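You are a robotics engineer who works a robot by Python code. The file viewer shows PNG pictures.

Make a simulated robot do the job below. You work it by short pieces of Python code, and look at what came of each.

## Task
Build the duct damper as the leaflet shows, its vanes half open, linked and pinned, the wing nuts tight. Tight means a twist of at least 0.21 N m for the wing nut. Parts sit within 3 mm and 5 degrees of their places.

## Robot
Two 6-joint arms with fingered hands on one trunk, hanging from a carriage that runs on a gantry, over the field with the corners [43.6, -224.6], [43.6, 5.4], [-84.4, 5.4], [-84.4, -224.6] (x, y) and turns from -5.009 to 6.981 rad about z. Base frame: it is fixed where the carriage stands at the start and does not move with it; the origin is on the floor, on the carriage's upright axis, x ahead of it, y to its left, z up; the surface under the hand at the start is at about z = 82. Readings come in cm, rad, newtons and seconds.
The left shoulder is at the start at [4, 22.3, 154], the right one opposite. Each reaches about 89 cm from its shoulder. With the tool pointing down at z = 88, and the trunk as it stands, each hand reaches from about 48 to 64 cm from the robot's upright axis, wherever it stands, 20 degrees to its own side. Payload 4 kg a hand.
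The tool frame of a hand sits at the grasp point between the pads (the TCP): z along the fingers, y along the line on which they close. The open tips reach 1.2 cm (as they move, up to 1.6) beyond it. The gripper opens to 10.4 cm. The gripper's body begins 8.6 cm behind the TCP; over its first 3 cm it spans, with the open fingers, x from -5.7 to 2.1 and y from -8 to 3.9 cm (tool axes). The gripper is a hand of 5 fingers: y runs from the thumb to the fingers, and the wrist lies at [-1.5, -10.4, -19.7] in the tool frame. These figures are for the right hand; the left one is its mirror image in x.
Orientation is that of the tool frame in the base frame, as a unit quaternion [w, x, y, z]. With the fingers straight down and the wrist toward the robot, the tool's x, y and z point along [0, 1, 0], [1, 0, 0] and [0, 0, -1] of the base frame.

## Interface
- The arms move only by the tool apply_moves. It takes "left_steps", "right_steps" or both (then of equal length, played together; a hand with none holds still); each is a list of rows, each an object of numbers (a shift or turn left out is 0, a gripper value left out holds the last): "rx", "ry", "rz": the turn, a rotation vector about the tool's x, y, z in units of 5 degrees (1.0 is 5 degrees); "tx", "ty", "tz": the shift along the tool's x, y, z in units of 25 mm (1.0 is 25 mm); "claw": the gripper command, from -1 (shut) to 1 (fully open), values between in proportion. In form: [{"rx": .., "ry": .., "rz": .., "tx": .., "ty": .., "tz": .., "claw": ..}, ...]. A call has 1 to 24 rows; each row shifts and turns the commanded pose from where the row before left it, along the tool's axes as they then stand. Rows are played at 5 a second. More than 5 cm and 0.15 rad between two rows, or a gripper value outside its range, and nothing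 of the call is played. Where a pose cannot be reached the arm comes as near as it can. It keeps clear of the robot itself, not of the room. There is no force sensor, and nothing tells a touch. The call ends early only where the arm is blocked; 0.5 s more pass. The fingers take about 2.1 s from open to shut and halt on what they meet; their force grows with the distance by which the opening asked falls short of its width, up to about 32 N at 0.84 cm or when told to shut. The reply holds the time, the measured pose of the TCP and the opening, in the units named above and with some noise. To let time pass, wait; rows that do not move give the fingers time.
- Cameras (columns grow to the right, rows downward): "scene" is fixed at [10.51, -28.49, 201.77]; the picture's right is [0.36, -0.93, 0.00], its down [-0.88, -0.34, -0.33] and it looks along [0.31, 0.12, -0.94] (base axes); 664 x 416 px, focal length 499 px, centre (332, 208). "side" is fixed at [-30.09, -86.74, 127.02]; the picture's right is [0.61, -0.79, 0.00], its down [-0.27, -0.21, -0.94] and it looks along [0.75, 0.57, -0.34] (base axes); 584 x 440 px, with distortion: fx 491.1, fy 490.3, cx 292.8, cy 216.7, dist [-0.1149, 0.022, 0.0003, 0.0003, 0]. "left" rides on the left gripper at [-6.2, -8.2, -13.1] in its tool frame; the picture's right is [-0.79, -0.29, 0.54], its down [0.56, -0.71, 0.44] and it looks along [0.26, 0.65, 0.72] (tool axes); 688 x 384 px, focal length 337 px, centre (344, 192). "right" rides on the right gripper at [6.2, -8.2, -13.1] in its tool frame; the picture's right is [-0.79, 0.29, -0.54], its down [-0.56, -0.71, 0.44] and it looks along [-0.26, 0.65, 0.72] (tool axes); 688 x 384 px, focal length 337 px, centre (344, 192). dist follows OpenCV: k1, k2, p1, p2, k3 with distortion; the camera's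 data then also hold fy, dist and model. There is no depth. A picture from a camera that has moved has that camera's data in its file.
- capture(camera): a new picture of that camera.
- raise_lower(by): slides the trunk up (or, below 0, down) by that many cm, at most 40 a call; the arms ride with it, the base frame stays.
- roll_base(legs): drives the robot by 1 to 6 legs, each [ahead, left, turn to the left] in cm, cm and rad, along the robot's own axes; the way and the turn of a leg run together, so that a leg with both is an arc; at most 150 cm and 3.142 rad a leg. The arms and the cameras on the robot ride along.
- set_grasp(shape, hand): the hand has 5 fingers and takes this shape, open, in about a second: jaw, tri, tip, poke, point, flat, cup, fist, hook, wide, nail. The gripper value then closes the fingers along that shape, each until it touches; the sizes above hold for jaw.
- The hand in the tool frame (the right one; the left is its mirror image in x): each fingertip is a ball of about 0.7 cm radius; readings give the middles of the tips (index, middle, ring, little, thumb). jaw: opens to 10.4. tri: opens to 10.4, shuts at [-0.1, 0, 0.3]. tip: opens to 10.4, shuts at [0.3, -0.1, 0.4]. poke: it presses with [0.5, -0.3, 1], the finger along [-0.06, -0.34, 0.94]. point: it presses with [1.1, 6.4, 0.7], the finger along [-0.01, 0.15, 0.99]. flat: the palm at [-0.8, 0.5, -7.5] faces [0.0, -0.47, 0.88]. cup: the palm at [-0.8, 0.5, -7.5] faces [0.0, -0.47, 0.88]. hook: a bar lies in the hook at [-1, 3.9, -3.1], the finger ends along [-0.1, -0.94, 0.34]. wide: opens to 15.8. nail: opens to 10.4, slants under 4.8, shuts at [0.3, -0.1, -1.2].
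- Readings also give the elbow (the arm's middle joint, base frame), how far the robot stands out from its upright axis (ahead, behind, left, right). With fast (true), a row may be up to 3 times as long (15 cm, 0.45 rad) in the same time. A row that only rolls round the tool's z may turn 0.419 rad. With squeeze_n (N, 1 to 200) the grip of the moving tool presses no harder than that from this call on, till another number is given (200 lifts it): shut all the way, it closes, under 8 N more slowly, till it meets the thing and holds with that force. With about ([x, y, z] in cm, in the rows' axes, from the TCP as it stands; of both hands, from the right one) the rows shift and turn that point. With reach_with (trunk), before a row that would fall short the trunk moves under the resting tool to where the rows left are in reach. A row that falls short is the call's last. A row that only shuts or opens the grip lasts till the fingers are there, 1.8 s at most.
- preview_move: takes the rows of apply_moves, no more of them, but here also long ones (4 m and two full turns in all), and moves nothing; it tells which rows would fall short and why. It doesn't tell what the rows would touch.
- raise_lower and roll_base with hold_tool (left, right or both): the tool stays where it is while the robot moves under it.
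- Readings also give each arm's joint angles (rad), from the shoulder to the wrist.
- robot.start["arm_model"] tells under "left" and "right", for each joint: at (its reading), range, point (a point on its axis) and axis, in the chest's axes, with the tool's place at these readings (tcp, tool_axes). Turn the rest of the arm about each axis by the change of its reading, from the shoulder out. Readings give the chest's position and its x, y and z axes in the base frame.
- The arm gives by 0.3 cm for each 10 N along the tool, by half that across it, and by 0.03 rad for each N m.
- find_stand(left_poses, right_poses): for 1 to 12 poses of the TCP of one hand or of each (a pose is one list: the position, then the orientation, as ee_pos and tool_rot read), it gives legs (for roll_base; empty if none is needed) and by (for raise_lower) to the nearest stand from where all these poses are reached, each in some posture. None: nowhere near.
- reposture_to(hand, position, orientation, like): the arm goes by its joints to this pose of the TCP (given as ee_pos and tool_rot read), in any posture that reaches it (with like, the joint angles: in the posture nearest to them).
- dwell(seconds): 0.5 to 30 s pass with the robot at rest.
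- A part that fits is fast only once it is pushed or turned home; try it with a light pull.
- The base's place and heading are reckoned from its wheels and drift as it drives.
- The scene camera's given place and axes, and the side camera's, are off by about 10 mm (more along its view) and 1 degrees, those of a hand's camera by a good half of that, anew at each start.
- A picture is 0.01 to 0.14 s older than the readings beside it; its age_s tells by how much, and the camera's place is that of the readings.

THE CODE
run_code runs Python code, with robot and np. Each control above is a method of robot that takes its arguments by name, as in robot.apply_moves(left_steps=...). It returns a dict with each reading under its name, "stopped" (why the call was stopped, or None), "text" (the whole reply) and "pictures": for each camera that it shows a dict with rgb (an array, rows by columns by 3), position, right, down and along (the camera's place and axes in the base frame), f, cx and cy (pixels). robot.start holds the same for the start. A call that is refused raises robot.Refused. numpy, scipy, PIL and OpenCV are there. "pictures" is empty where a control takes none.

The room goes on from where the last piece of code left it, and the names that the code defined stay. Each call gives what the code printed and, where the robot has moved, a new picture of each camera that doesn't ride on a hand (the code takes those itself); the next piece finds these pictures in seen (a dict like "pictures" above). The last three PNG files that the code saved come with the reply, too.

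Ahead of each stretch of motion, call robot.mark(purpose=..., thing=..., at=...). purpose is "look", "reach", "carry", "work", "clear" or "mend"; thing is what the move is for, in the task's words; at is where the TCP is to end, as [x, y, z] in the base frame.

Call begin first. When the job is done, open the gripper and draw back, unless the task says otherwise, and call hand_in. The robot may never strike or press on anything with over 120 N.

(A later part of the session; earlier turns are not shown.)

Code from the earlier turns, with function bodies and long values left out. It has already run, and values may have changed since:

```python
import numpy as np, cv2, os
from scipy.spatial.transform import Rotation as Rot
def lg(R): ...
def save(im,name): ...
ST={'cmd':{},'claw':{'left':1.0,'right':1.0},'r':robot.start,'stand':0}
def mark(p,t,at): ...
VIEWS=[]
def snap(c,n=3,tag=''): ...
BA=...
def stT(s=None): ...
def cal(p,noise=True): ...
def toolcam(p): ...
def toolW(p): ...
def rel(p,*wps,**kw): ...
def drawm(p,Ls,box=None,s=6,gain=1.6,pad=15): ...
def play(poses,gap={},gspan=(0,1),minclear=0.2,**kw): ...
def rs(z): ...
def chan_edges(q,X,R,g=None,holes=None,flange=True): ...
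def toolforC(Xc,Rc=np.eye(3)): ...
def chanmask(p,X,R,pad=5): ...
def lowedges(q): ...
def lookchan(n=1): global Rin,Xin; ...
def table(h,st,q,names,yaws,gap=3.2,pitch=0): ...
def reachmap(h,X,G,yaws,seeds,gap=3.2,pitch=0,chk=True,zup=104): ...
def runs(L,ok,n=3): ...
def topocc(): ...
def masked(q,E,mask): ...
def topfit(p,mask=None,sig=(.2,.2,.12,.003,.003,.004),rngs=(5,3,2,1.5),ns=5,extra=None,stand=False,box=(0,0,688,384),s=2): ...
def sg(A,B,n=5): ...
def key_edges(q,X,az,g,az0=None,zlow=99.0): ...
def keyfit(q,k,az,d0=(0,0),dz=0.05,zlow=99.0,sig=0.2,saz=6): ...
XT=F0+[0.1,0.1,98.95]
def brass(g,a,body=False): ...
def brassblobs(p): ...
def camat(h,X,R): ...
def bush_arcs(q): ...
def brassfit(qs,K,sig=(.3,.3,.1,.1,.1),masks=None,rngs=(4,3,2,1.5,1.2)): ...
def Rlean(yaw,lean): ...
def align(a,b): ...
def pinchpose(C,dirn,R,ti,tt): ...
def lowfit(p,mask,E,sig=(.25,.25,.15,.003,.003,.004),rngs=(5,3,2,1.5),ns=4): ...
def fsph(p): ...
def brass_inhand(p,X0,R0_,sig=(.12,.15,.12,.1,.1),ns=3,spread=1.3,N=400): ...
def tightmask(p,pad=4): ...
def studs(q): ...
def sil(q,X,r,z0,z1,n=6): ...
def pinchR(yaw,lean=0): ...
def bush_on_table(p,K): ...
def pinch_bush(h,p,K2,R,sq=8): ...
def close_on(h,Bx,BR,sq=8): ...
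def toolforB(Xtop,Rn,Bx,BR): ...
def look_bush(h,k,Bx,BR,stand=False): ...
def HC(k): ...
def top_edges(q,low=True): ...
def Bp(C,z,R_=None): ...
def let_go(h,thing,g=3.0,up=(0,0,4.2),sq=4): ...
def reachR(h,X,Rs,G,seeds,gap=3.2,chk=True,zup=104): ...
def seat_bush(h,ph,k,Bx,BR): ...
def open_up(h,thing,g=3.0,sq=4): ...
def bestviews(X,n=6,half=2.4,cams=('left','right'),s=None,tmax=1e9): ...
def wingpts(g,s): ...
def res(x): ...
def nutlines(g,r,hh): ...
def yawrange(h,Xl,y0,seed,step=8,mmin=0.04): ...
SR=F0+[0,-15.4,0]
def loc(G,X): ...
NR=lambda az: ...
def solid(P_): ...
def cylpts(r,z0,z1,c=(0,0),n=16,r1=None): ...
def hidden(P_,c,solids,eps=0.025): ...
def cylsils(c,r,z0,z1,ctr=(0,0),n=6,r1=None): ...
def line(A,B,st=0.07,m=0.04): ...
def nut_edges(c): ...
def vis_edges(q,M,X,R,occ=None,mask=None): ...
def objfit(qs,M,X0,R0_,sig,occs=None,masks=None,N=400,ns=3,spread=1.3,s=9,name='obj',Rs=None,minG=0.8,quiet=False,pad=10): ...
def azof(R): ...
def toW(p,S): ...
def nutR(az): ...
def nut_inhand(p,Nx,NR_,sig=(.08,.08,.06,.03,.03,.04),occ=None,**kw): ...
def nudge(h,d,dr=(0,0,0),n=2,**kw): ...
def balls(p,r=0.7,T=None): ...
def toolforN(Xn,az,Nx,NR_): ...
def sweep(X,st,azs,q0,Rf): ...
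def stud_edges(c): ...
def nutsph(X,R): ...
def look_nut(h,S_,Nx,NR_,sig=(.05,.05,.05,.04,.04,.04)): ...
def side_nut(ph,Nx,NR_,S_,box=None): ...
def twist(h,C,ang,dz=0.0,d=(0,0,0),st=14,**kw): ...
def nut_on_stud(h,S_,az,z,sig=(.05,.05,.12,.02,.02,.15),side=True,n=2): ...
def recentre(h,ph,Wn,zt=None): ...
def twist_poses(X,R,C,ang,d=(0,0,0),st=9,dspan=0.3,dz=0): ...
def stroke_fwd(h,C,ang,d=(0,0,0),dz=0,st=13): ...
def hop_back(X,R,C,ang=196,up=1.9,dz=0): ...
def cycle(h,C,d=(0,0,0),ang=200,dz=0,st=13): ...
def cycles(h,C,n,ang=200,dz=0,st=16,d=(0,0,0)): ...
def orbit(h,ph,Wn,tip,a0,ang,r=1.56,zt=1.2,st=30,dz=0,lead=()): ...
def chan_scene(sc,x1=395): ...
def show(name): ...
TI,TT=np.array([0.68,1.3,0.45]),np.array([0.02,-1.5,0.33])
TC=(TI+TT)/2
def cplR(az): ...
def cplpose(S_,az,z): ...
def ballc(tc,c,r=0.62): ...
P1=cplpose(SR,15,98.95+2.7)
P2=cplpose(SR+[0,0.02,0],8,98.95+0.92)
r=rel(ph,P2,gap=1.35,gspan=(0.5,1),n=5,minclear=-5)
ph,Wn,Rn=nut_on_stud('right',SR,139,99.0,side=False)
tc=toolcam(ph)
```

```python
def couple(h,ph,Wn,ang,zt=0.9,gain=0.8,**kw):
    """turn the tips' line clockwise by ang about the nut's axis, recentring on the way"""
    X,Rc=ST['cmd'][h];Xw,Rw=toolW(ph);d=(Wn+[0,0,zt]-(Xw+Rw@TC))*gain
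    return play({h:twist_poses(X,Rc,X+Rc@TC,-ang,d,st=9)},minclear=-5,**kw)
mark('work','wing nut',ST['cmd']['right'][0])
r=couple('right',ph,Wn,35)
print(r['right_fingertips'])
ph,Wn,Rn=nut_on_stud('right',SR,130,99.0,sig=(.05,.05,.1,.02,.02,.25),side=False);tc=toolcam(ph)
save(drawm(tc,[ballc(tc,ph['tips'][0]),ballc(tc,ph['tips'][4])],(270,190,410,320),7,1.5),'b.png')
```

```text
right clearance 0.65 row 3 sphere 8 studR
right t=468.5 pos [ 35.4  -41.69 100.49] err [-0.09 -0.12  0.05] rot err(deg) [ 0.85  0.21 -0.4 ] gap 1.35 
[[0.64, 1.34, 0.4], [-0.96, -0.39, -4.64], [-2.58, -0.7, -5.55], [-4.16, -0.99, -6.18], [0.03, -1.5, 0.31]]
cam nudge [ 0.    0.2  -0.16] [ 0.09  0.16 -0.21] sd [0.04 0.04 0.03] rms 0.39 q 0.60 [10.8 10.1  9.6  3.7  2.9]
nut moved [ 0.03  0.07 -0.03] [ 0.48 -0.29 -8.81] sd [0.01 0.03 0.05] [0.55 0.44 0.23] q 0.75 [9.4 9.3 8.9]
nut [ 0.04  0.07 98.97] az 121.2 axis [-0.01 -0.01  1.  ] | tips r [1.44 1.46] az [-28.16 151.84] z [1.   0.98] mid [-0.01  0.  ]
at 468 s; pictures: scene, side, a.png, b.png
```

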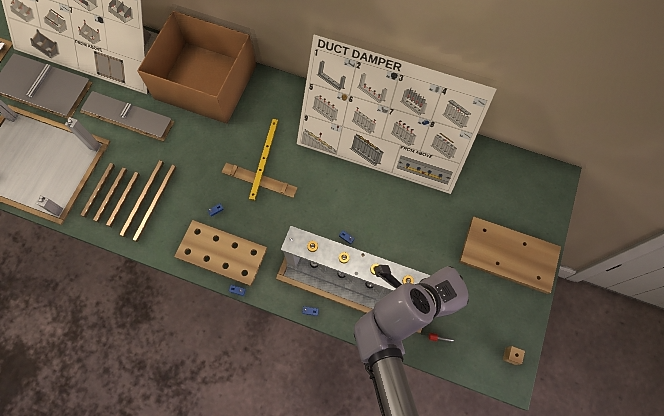

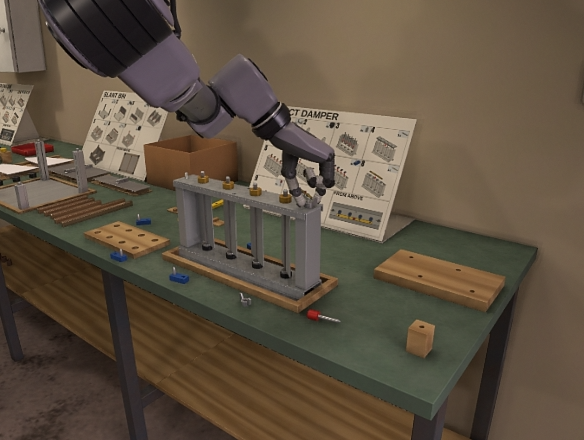

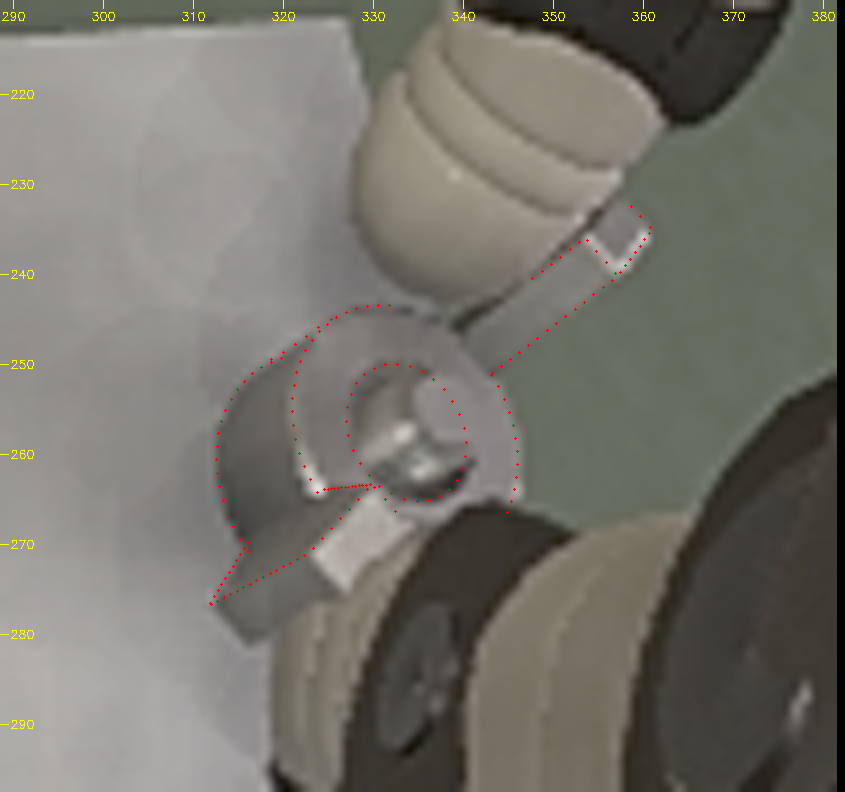

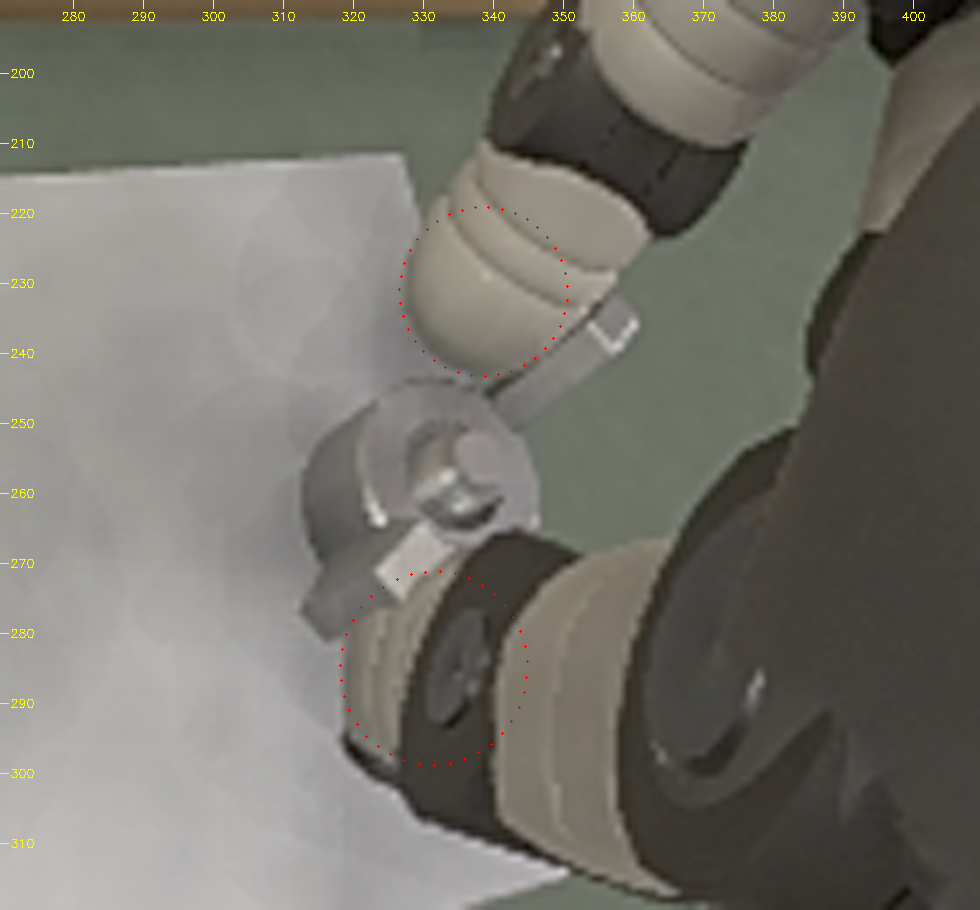

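```python
LOG=[]
def nutcheck(S_,az,z=99.0,h='right',sa=.25):
    ph,Wn,Rn=nut_on_stud(h,S_,az,z,sig=(.05,.05,.1,.02,.02,sa),side=False);tc=toolcam(ph)
    Xw,Rw=toolW(ph);d=Rw@(TI-TT);haz=np.degrees(np.arctan2(d[1],d[0]));lead=(haz-azof(Rn))%180
    print('hand az %.1f nut az %.1f lead %.1f'%(haz,azof(Rn),lead),'tips',ph['tips'][0],ph['tips'][4],'gap',ST['r'][h+'_finger_gap'],'allow',ST['r'][h+" joints allow a turn about the tool's z of"])
    LOG.append((haz,azof(Rn),lead,Wn[2]))
    save(drawm(tc,[ballc(tc,ph['tips'][0]),ballc(tc,ph['tips'][4]),ballc(tc,TI,.1),ballc(tc,TT,.1)],(270,190,410,320),6,1.5),'b.png');return ph,Wn,Rn
r=couple('right',ph,Wn,45,zt=0.92)
ph,Wn,Rn=nutcheck(SR,85,sa=.3)
```

```text
right clearance 0.62 row 0 sphere 8 studR
right t=470.9 pos [ 35.15 -41.48 100.3 ] err [-0.18 -0.09 -0.11] rot err(deg) [ 0.71  0.31 -0.56] gap 1.42 
cam nudge [-0.17  0.1  -0.08] [-0.01 -0.06 -0.25] sd [0.04 0.05 0.05] rms 0.32 q 0.73 [9.3 6.3 6.3 6.1 2. ]
nut moved [ 0.    0.05 -0.03] [  0.48  -0.49 -10.69] sd [0.02 0.03 0.04] [0.48 0.37 0.19] q 0.77 [10.3 10.3 10.3]
nut [ 0.01  0.06 98.97] az 74.3 axis [-0.01 -0.01  1.  ] | tips r [1.34 1.47] az [-67.15 105.76] z [0.91 0.89] mid [0.06 0.09]
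hand az -72.1 nut az 74.3 lead 33.6 tips [0.73 1.21 0.39] [ 0.03 -1.5   0.31] gap 1.42 allow [1.396, -1.92]
at 471 s; pictures: scene, side, a.png, b.png
```

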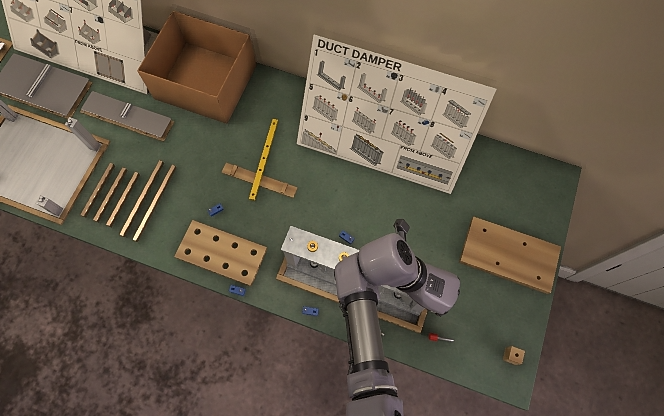

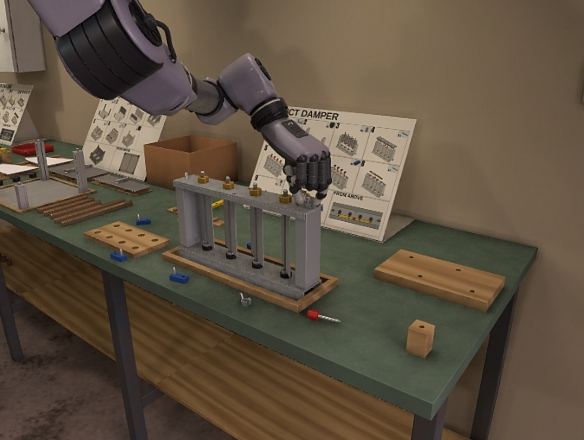

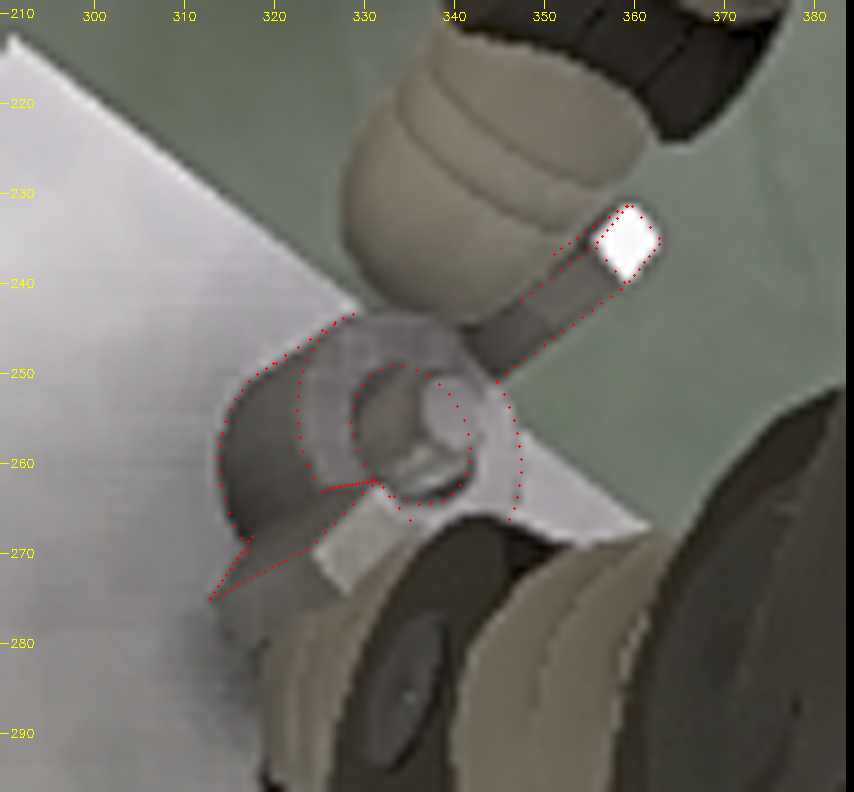

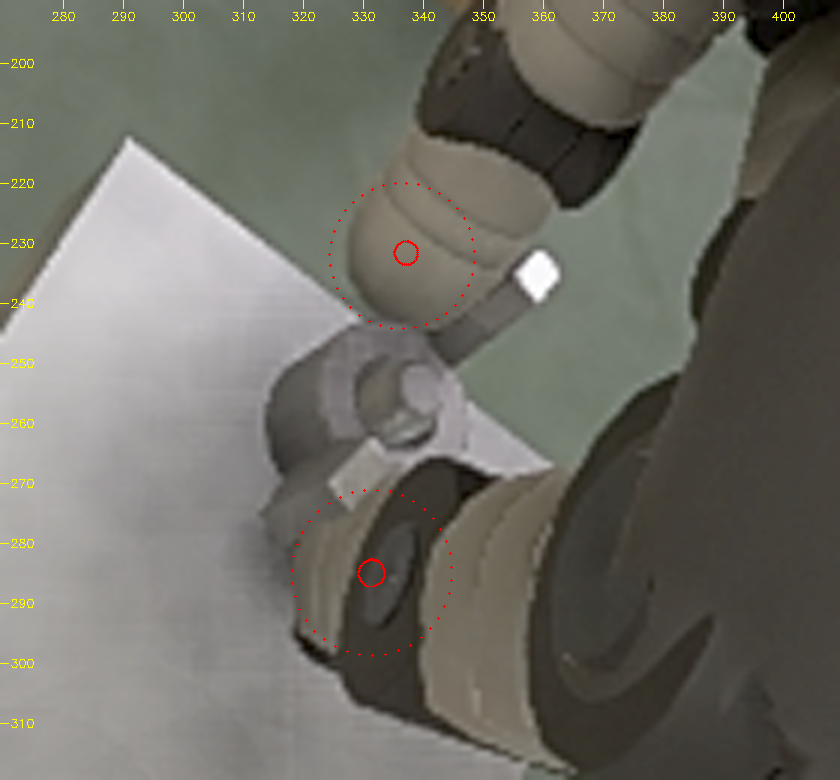

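```python
r=couple('right',ph,Wn,55,zt=0.92)
ph,Wn,Rn=nutcheck(SR,28,sa=.3)
```

```text
right t=473.0 pos [ 35.19 -41.23 100.3 ] err [-0.16 -0.13 -0.16] rot err(deg) [ 0.89  0.01 -0.54] gap 1.39 
cam nudge [ 0.03  0.12 -0.11] [-0.01 -0.07 -0.1 ] sd [0.05 0.05 0.05] rms 0.33 q 0.67 [8.2 8.2 8.2 8.2 6.4]
nut moved [ 0.05  0.04 -0.05] [-0.32 -0.82 -8.5 ] sd [0.03 0.01 0.04] [0.38 0.53 0.19] q 0.68 [10.1 10.1 10. ]
nut [ 0.06  0.03 98.95] az 19.5 axis [-0.01  0.01  1.  ] | tips r [1.43 1.45] az [-124.37   50.96] z [0.78 0.82] mid [ 0.05 -0.03]
hand az -126.9 nut az 19.5 lead 33.6 tips [0.7  1.29 0.46] [ 0.03 -1.5   0.31] gap 1.39 allow [0.175, -2.967]
at 473 s; pictures: scene, side, a.png, b.png
```

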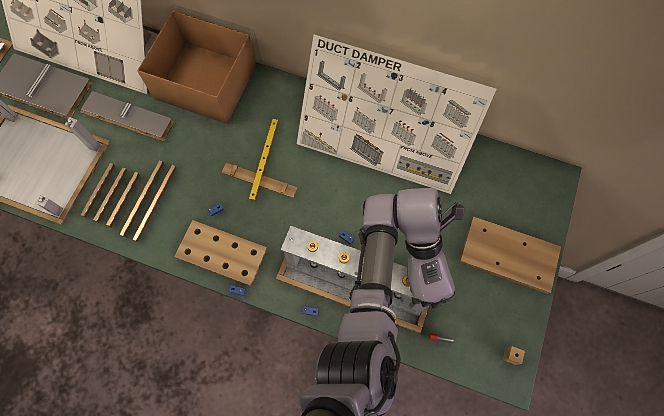

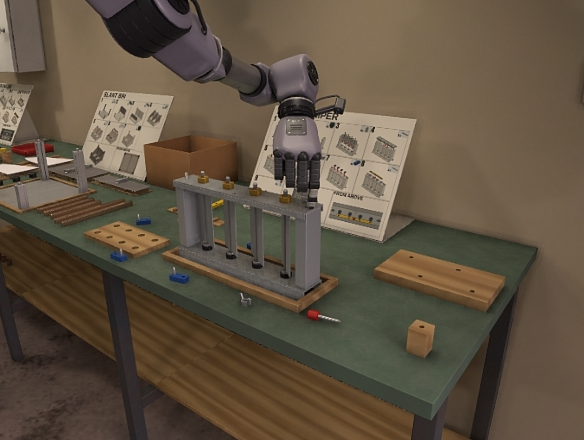

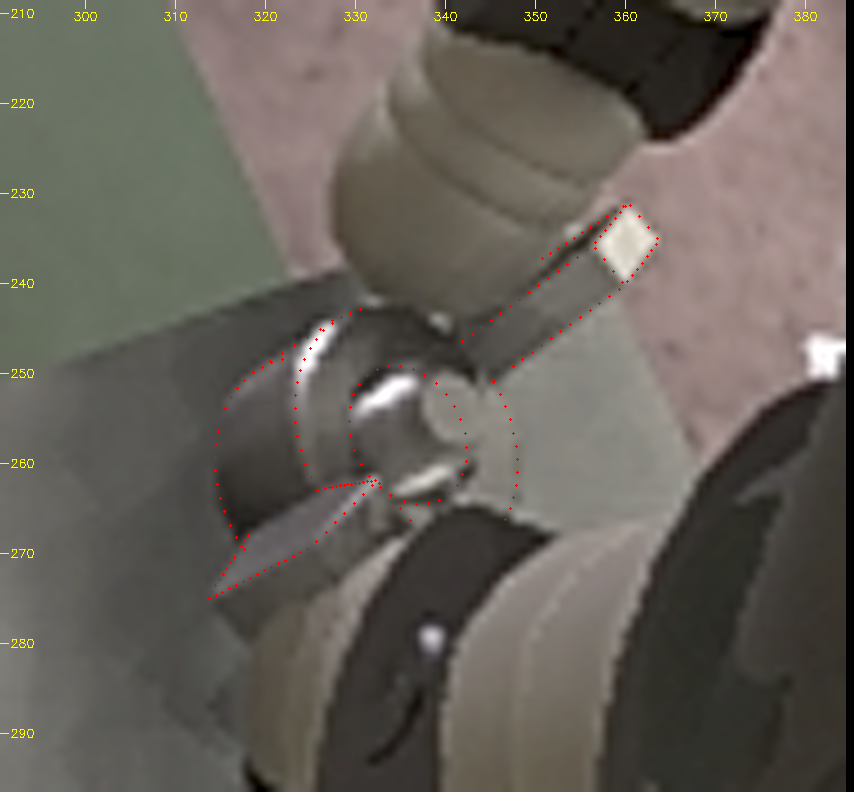

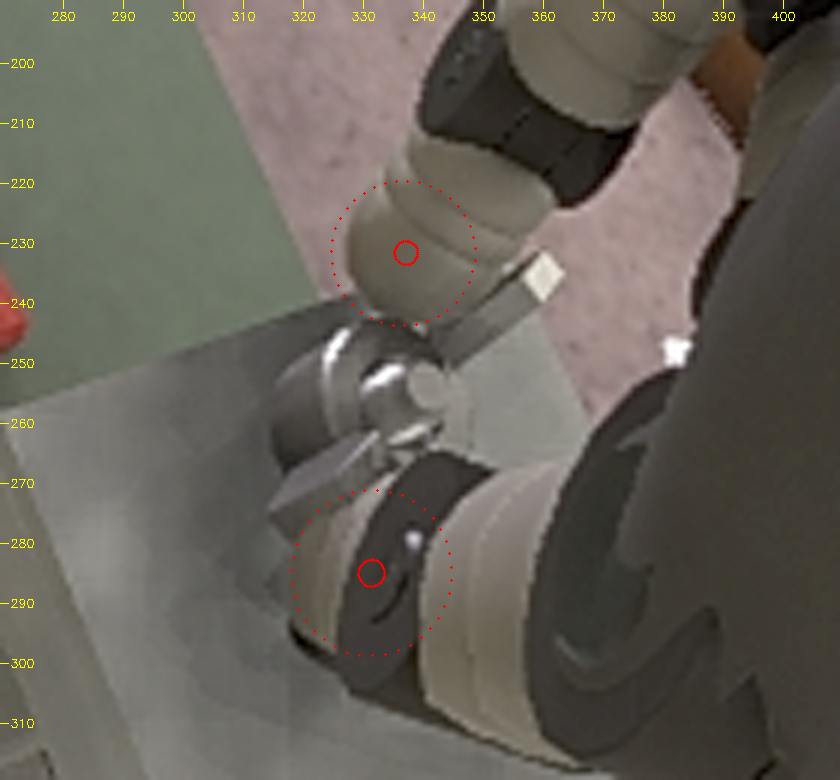

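```python
def hopstroke(h,ph,Wn,back=194,ang=55,zt=0.95,gain=0.7):
    X,Rc=ST['cmd'][h];Xw,Rw=toolW(ph);d=(Wn+[0,0,zt]-(Xw+Rw@TC))*gain;C=X+Rc@TC
    P_=hop_back(X,Rc,C,back);P_=[(x+d*min(1,(i+1)/3) if i in(0,1,2) else x+d,R_) for i,(x,R_) in enumerate(P_)]
    X2,R2=P_[-1]
    if ang: P_+=twist_poses(X2,R2,C+d,-ang,st=13)
    return play({h:P_},minclear=-5)
r=hopstroke('right',ph,Wn,194,55)
ph,Wn,Rn=nutcheck(SR,-15,98.95,sa=.3)
```

```text
right clearance 0.65 row 17 sphere 8 studR
right t=478.0 pos [ 35.57 -41.75 100.47] err [-0.12 -0.1  -0.1 ] rot err(deg) [ 0.55  0.08 -0.65] gap 1.57 
cam nudge [-0.21  0.18 -0.14] [ 0.07  0.25 -0.25] sd [0.03 0.05 0.05] rms 0.35 q 0.72 [10.2  3.3  3.1  3.   2.4]
nut moved [0.02 0.05 0.03] [ 0.26 -0.26 -5.2 ] sd [0.03 0.02 0.05] [0.39 0.49 0.24] q 0.61 [8.7 8.7 8.7]
nut [ 0.02  0.06 98.98] az -20.2 axis [-0. -0.  1.] | tips r [1.35 1.52] az [  13.1  -169.07] z [0.91 0.93] mid [-0.09  0.01]
hand az 11.7 nut az -20.2 lead 31.9 tips [0.7  1.29 0.46] [ 0.03 -1.5   0.31] gap 1.57 allow [2.793, -0.349]
at 478 s; pictures: scene, side, a.png, b.png
```

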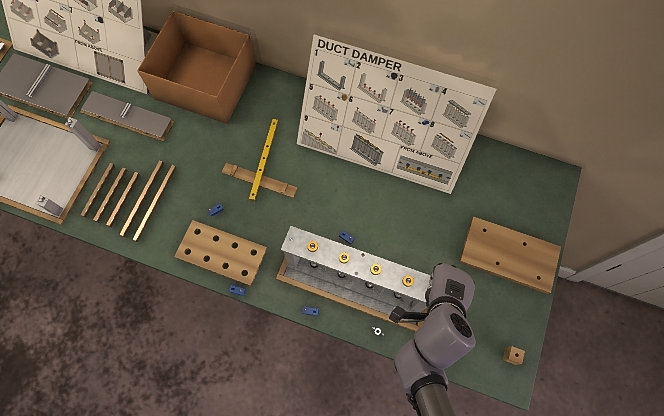

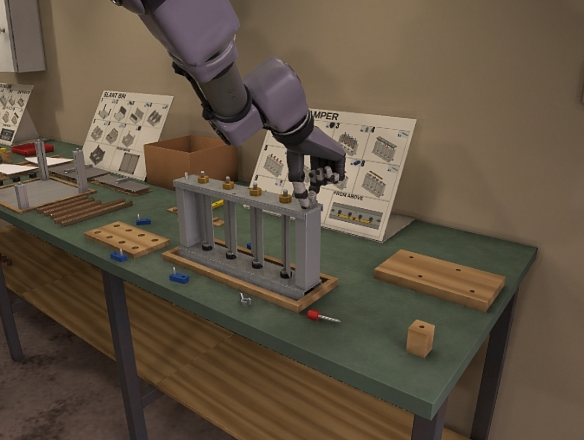

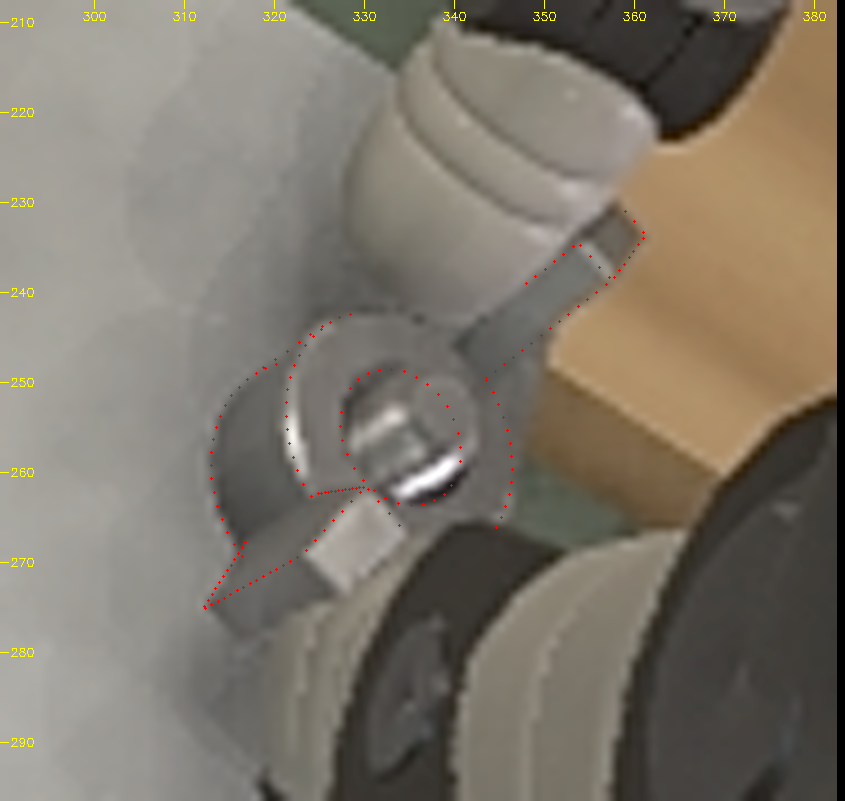

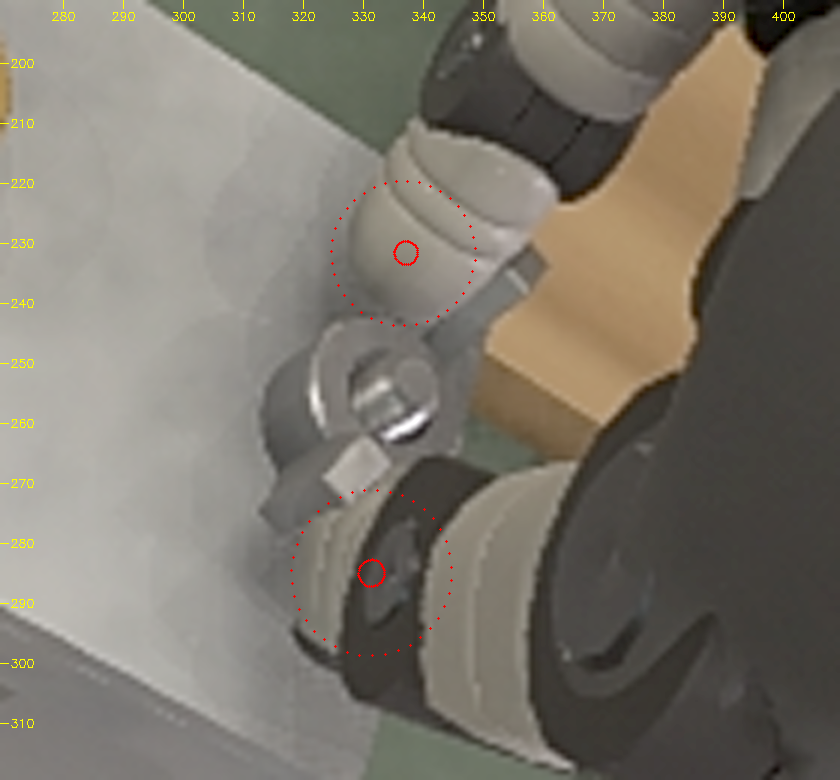

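```python
def turn_till(S_,ph,Wn,Rn,steps,lim=27.5,zt=0.93):
    for a in steps:
        r=couple('right',ph,Wn,a,zt=zt,quiet=True)
        ph,Wn,Rn=nutcheck(S_,azof(Rn)-a*0.8,Wn[2],sa=.25)
        if LOG[-1][2]<lim or LOG[-1][2]>60 or r['stopped']: break
    return ph,Wn,Rn
ph,Wn,Rn=turn_till(SR,ph,Wn,Rn,[45,45,45])
```

```text
right clearance 0.69 row 4 sphere 8 studR
cam nudge [-0.13  0.1  -0.21] [ 0.06  0.07 -0.03] sd [0.04 0.04 0.03] rms 0.34 q 0.73 [11.4 11.3 11.1  1.7  1.6]
nut moved [ 0.05  0.02 -0.02] [ 0.1  -0.19 -5.77] sd [0.01 0.03 0.04] [0.55 0.42 0.25] q 0.83 [9.9 9.9 9.9]
nut [ 0.05  0.02 98.96] az -62.0 axis [-0. -0.  1.] | tips r [1.4  1.35] az [-30.52 149.07] z [0.96 0.99] mid [ 0.02 -0.01]
hand az -32.9 nut az -62.0 lead 29.1 tips [0.66 1.24 0.42] [-0.07 -1.41  0.3 ] gap 1.36 allow [2.094, -1.222]
right clearance 0.63 row 0 sphere 8 studR
cam nudge [-0.15  0.21 -0.12] [ 0.05 -0.03 -0.21] sd [0.04 0.06 0.05] rms 0.35 q 0.82 [9.  7.  6.4 6.2 6. ]
nut moved [ 0.02  0.04 -0.01] [ 0.39 -0.39 -5.52] sd [0.02 0.03 0.04] [0.52 0.43 0.22] q 0.78 [10.  10.   9.9]
nut [ 0.03  0.04 98.96] az -103.5 axis [-0.01 -0.01  1.  ] | tips r [1.45 1.44] az [-70.7  109.71] z [1.11 0.99] mid [-0.   -0.01]
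hand az -77.9 nut az -103.5 lead 25.6 tips [0.78 1.31 0.33] [-0.24 -1.4   0.34] gap 1.35 allow [1.222, -2.094]
at 481 s; pictures: scene, side, a.png, b.png
```

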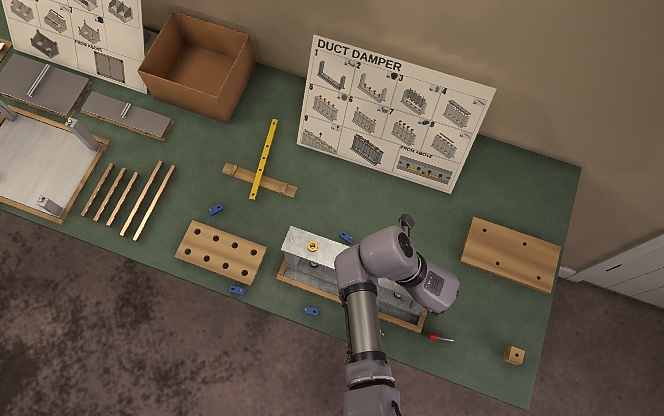

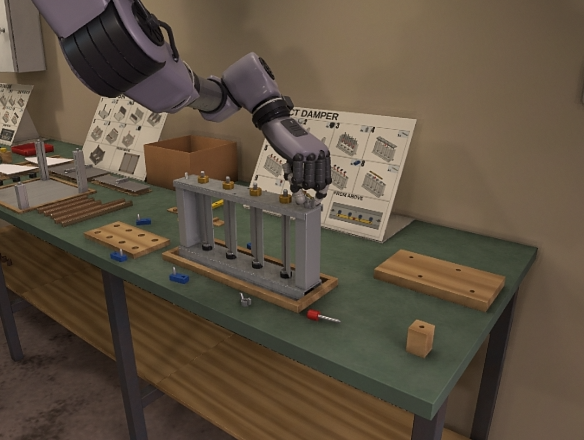

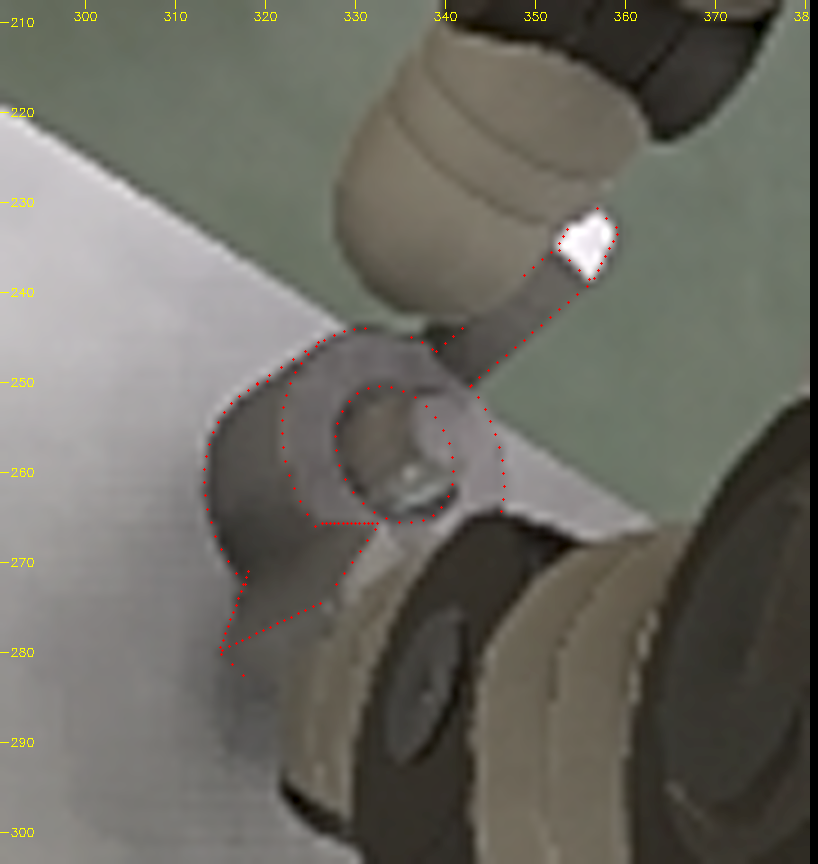

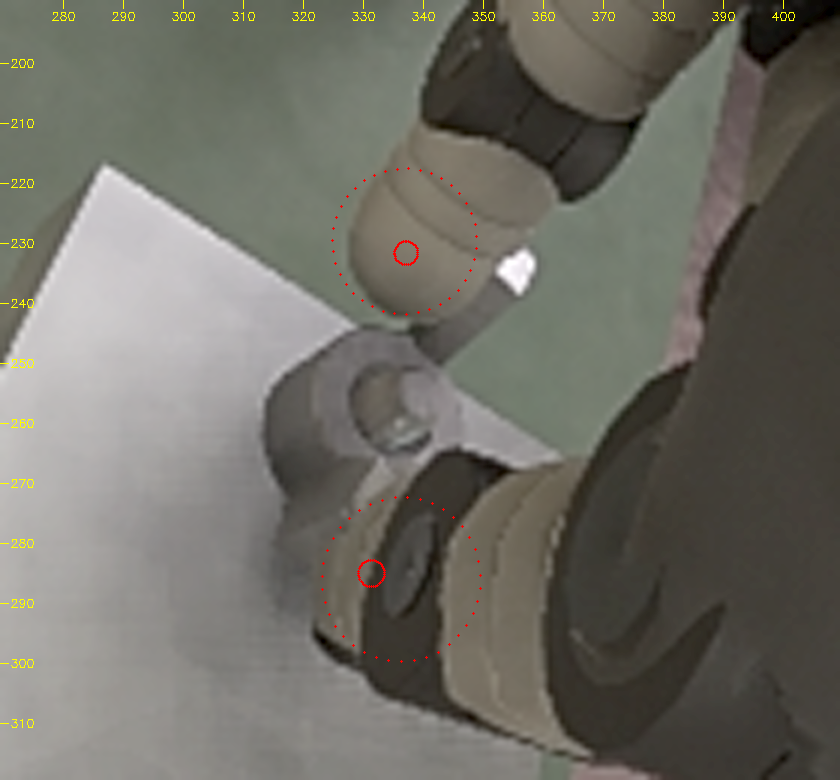

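```python
def avgread(h,n=12):
    Xs=[];Rs=[];T=[]
    for i in range(n):
        r=robot.capture(camera=h)
        if h+'_ee_pos' not in r: print(r.keys());return
        Xs.append(r[h+'_ee_pos']);q=r[h+'_tool_rot'];Rs.append(Rot.from_quat(np.r_[q[1:],q[0]]).as_matrix());T.append(np.array(r[h+'_fingertips'])[[0,4]])
    Xc,Rc=ST['cmd'][h];E=np.degrees([lg(R@Rc.T) for R in Rs])
    print('err',np.mean(Xs,0)-Xc,'sd',np.std(Xs,0),'rot(base)',E.mean(0),'sd',E.std(0),'tips',np.mean(T,0).ravel(),np.std(T,0).ravel(),'clock',r['clock'])
    return E.mean(0)
avgread('right')
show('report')
for p in VIEWS[-12:]:
    if p['cam']=='right': print(p['id'],'%.0f'%p['t'],np.degrees(lg(p['R']@p['cmd'][1].T)),p['tips'][0],p['tips'][4])
```

```text
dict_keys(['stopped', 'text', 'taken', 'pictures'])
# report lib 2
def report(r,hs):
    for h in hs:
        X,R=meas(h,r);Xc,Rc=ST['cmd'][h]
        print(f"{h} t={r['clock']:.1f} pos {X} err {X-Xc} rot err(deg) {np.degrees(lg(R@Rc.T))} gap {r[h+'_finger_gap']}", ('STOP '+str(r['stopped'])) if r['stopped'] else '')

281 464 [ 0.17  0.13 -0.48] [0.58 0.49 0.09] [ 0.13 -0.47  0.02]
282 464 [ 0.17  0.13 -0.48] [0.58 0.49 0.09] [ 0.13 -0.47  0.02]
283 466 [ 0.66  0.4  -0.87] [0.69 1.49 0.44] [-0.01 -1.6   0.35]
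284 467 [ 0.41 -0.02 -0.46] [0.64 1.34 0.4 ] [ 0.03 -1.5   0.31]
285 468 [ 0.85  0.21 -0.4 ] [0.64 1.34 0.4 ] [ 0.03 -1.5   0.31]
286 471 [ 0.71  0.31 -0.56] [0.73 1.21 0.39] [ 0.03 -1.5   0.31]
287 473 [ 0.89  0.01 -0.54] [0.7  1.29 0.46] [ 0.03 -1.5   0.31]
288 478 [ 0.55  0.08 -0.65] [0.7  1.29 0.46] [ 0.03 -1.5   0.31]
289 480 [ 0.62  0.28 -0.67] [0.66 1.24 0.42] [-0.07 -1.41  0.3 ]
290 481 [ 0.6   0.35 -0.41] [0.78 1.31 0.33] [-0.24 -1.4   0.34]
at 481 s; pictures: none, as the robot has not moved
```

```python
r=couple('right',ph,Wn,28,zt=0.88)
ph,Wn,Rn=nutcheck(SR,azof(Rn)-22,Wn[2],sa=.2)
```

```text
right clearance 0.97 row 0 sphere 8 studR
right t=482.9 pos [ 35.15 -41.48 100.33] err [-0.08 -0.22 -0.15] rot err(deg) [ 0.63  0.17 -0.56] gap 1.36 
cam nudge [-0.25 -0.03 -0.09] [ 0.   -0.02 -0.03] sd [0.05 0.05 0.05] rms 0.38 q 0.67 [8.3 8.2 7.8 7.8 3.5]
nut moved [ 0.04  0.01 -0.01] [ 1.19 -0.39 -4.45] sd [0.03 0.02 0.05] [0.5  0.61 0.31] q 0.66 [7.9 7.9 7.8]
nut [ 0.05  0.03 98.95] az -129.9 axis [-0.01 -0.02  1.  ] | tips r [1.52 1.37] az [-100.15   83.26] z [1.03 0.91] mid [-0.05 -0.07]
hand az -106.0 nut az -129.9 lead 24.0 tips [0.78 1.31 0.33] [-0.24 -1.4   0.34] gap 1.36 allow [0.698, -2.618]
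at 483 s; pictures: scene, side, a.png, b.png
```

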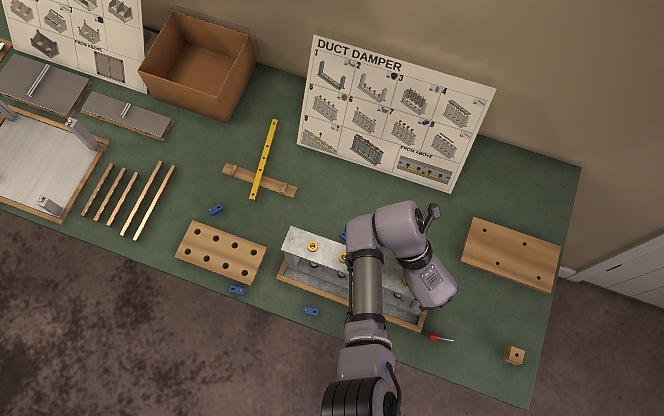

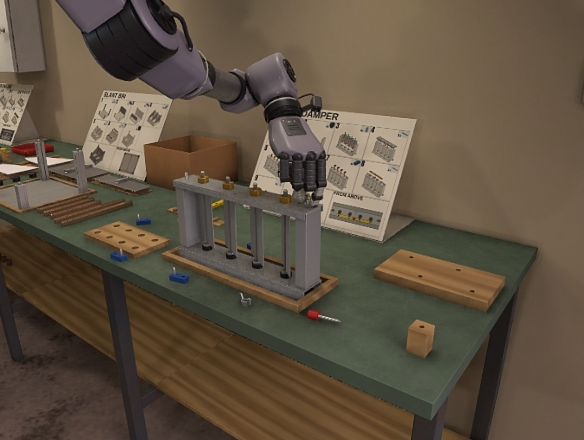

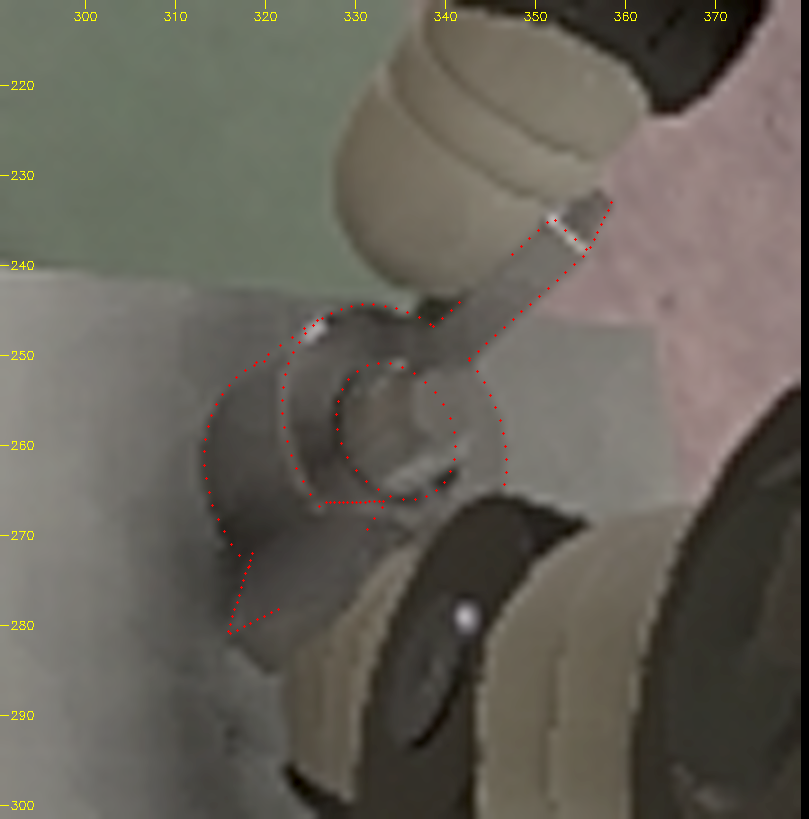

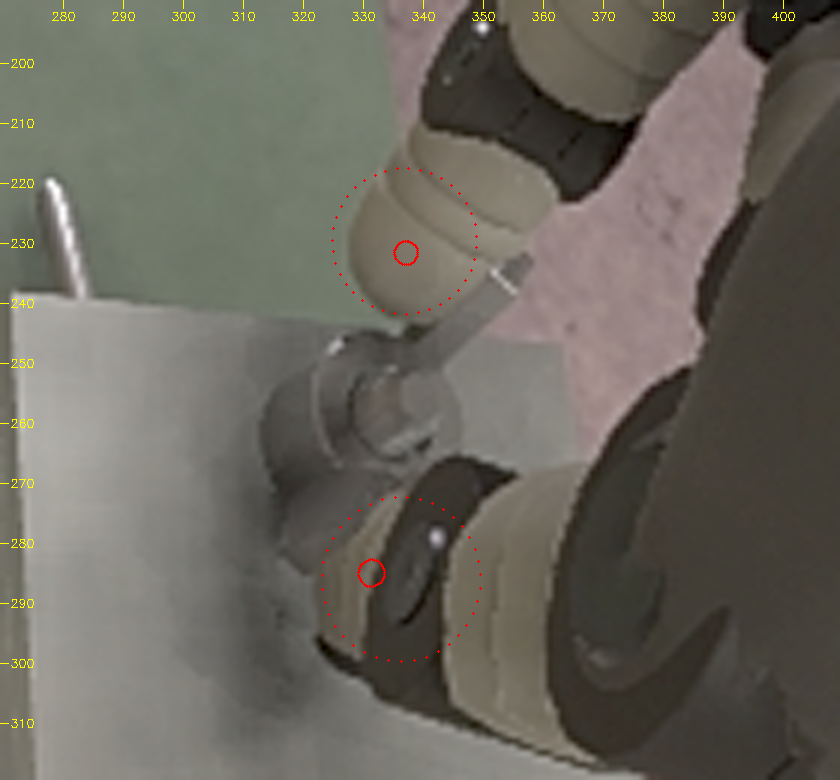

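```python
r=couple('right',ph,Wn,27,zt=0.9)
ph,Wn,Rn=nutcheck(SR,azof(Rn)-22,Wn[2],sa=.2)
```

```text
right t=484.0 pos [ 35.23 -41.26 100.43] err [-0.05 -0.19 -0.04] rot err(deg) [ 0.55 -0.02 -0.84] gap 1.36 
cam nudge [-0.17  0.09 -0.13] [-0.02 -0.04 -0.05] sd [0.06 0.06 0.07] rms 0.40 q 0.68 [7.6 7.6 7.6 7.5 2.3]
nut moved [0.04 0.03 0.01] [-0.34 -0.79 -1.49] sd [0.04 0.   0.05] [0.48 0.69 0.33] q 0.66 [9.6 9.4 9.3]
nut [ 0.05  0.02 98.96] az -153.4 axis [-0.01  0.01  1.  ] | tips r [1.52 1.52] az [-124.09   55.91] z [1.12 1.04] mid [0. 0.]
hand az -133.1 nut az -153.4 lead 20.3 tips [0.78 1.31 0.33] [-0.37 -1.5   0.29] gap 1.36 allow [0.175, -2.967]
at 484 s; pictures: scene, side, a.png, b.png
```

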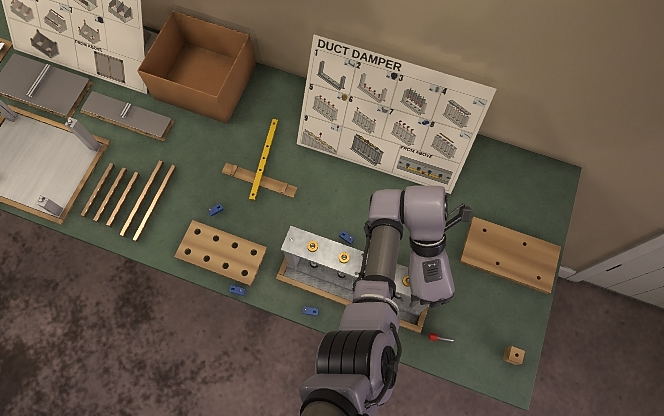

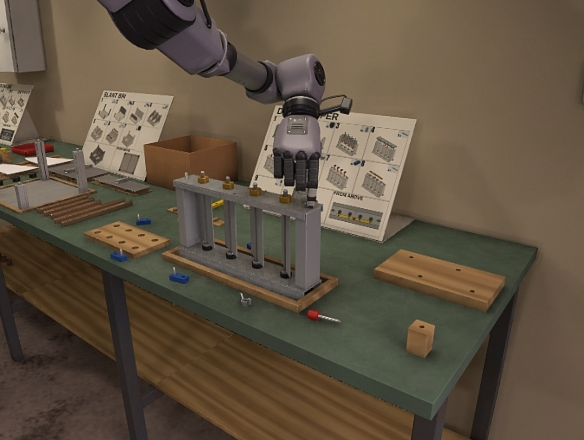

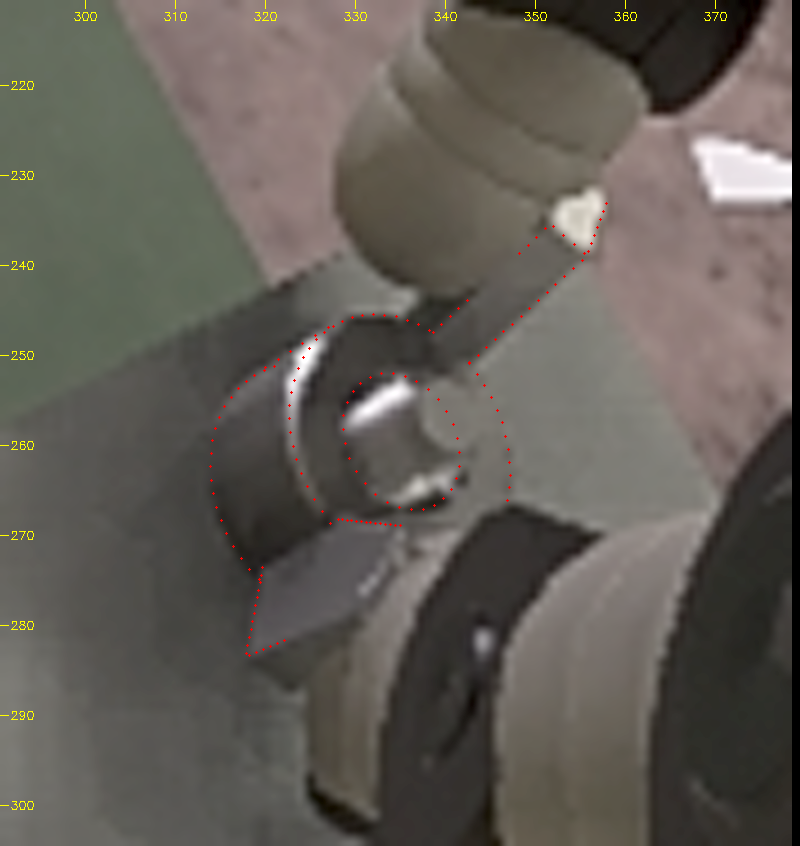

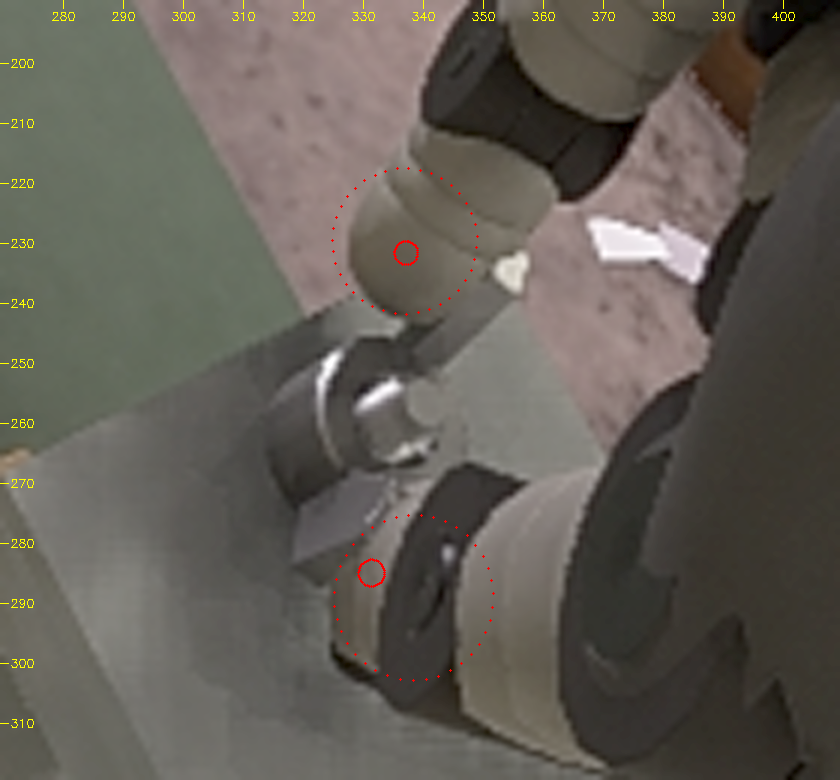

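```python
def give(p):
    Xw,Rw=toolW(p);Xc,Rc=p['cmd'];A,t=stT(p['stand']);d=Rw@(TI-TT);haz=np.degrees(np.arctan2(d[1],d[0]))
    e=Xw-(A@Xc+t);er=p['tcp']-Xc
    print(p['id'],'az %6.1f'%haz,'cam-cmd',e.round(2),'read-cmd',er.round(2),'rot cam',np.degrees(lg(Rw@(A@Rc).T)).round(2),'read',np.degrees(lg(p['R']@Rc.T)).round(2),'thumb',p['tips'][4])
for p in VIEWS[-14:]:
    if p['cam']=='right' and p['id'] in BA['view']: give(p)
sc=snap('scene',4);sd=snap('side',4)
def sidefit(sd,box=(160,150,340,330)):
    q=cal(sd);E=chan_edges(q,XT,np.eye(3),holes=[],flange=True);return q,E
print(ST['r']['right_joint angles'])
```

```text
282 az   28.6 cam-cmd [-0.31  0.07 -0.17] read-cmd [-0.12 -0.07 -0.08] rot cam [ 0.4   0.36 -0.58] read [ 0.17  0.13 -0.48] thumb [ 0.13 -0.47  0.02]
283 az   14.9 cam-cmd [-0.38  0.05 -0.15] read-cmd [-0.22 -0.09  0.01] rot cam [ 0.52  0.57 -0.68] read [ 0.66  0.4  -0.87] thumb [-0.01 -1.6   0.35]
284 az    8.0 cam-cmd [-0.31 -0.04 -0.17] read-cmd [-0.14 -0.22 -0.07] rot cam [ 0.48  0.21 -0.67] read [ 0.41 -0.02 -0.46] thumb [ 0.03 -1.5   0.31]
285 az  -27.0 cam-cmd [-0.34  0.03 -0.12] read-cmd [-0.09 -0.12  0.05] rot cam [ 0.92  0.35 -0.7 ] read [ 0.85  0.21 -0.4 ] thumb [ 0.03 -1.5   0.31]
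286 az  -72.1 cam-cmd [-0.33  0.05 -0.18] read-cmd [-0.18 -0.09 -0.11] rot cam [ 0.77  0.2  -0.77] read [ 0.71  0.31 -0.56] thumb [ 0.03 -1.5   0.31]
287 az -126.9 cam-cmd [-0.25  0.   -0.31] read-cmd [-0.16 -0.13 -0.16] rot cam [ 0.79 -0.09 -0.63] read [ 0.89  0.01 -0.54] thumb [ 0.03 -1.5   0.31]
288 az   11.7 cam-cmd [-0.39  0.02 -0.28] read-cmd [-0.12 -0.1  -0.1 ] rot cam [ 0.55  0.42 -0.97] read [ 0.55  0.08 -0.65] thumb [ 0.03 -1.5   0.31]
289 az  -32.9 cam-cmd [-0.29  0.03 -0.28] read-cmd [-0.1  -0.05 -0.24] rot cam [ 0.81  0.51 -0.54] read [ 0.62  0.28 -0.67] thumb [-0.07 -1.41  0.3 ]
290 az  -77.9 cam-cmd [-0.24  0.09 -0.23] read-cmd [-0.22 -0.09 -0.15] rot cam [ 0.53  0.3  -0.59] read [ 0.6   0.35 -0.41] thumb [-0.24 -1.4   0.34]
291 az -106.0 cam-cmd [-0.2   0.01 -0.22] read-cmd [-0.08 -0.22 -0.15] rot cam [ 0.59  0.16 -0.64] read [ 0.63  0.17 -0.56] thumb [-0.24 -1.4   0.34]
292 az -133.1 cam-cmd [-0.11 -0.1  -0.11] read-cmd [-0.05 -0.19 -0.04] rot cam [ 0.58  0.11 -0.8 ] read [ 0.55 -0.02 -0.84] thumb [-0.37 -1.5   0.29]
[0.485, 0.525, 0.0, 0.637, 0.213, -1.864, 2.705]
at 484 s; pictures: none, as the robot has not moved
```

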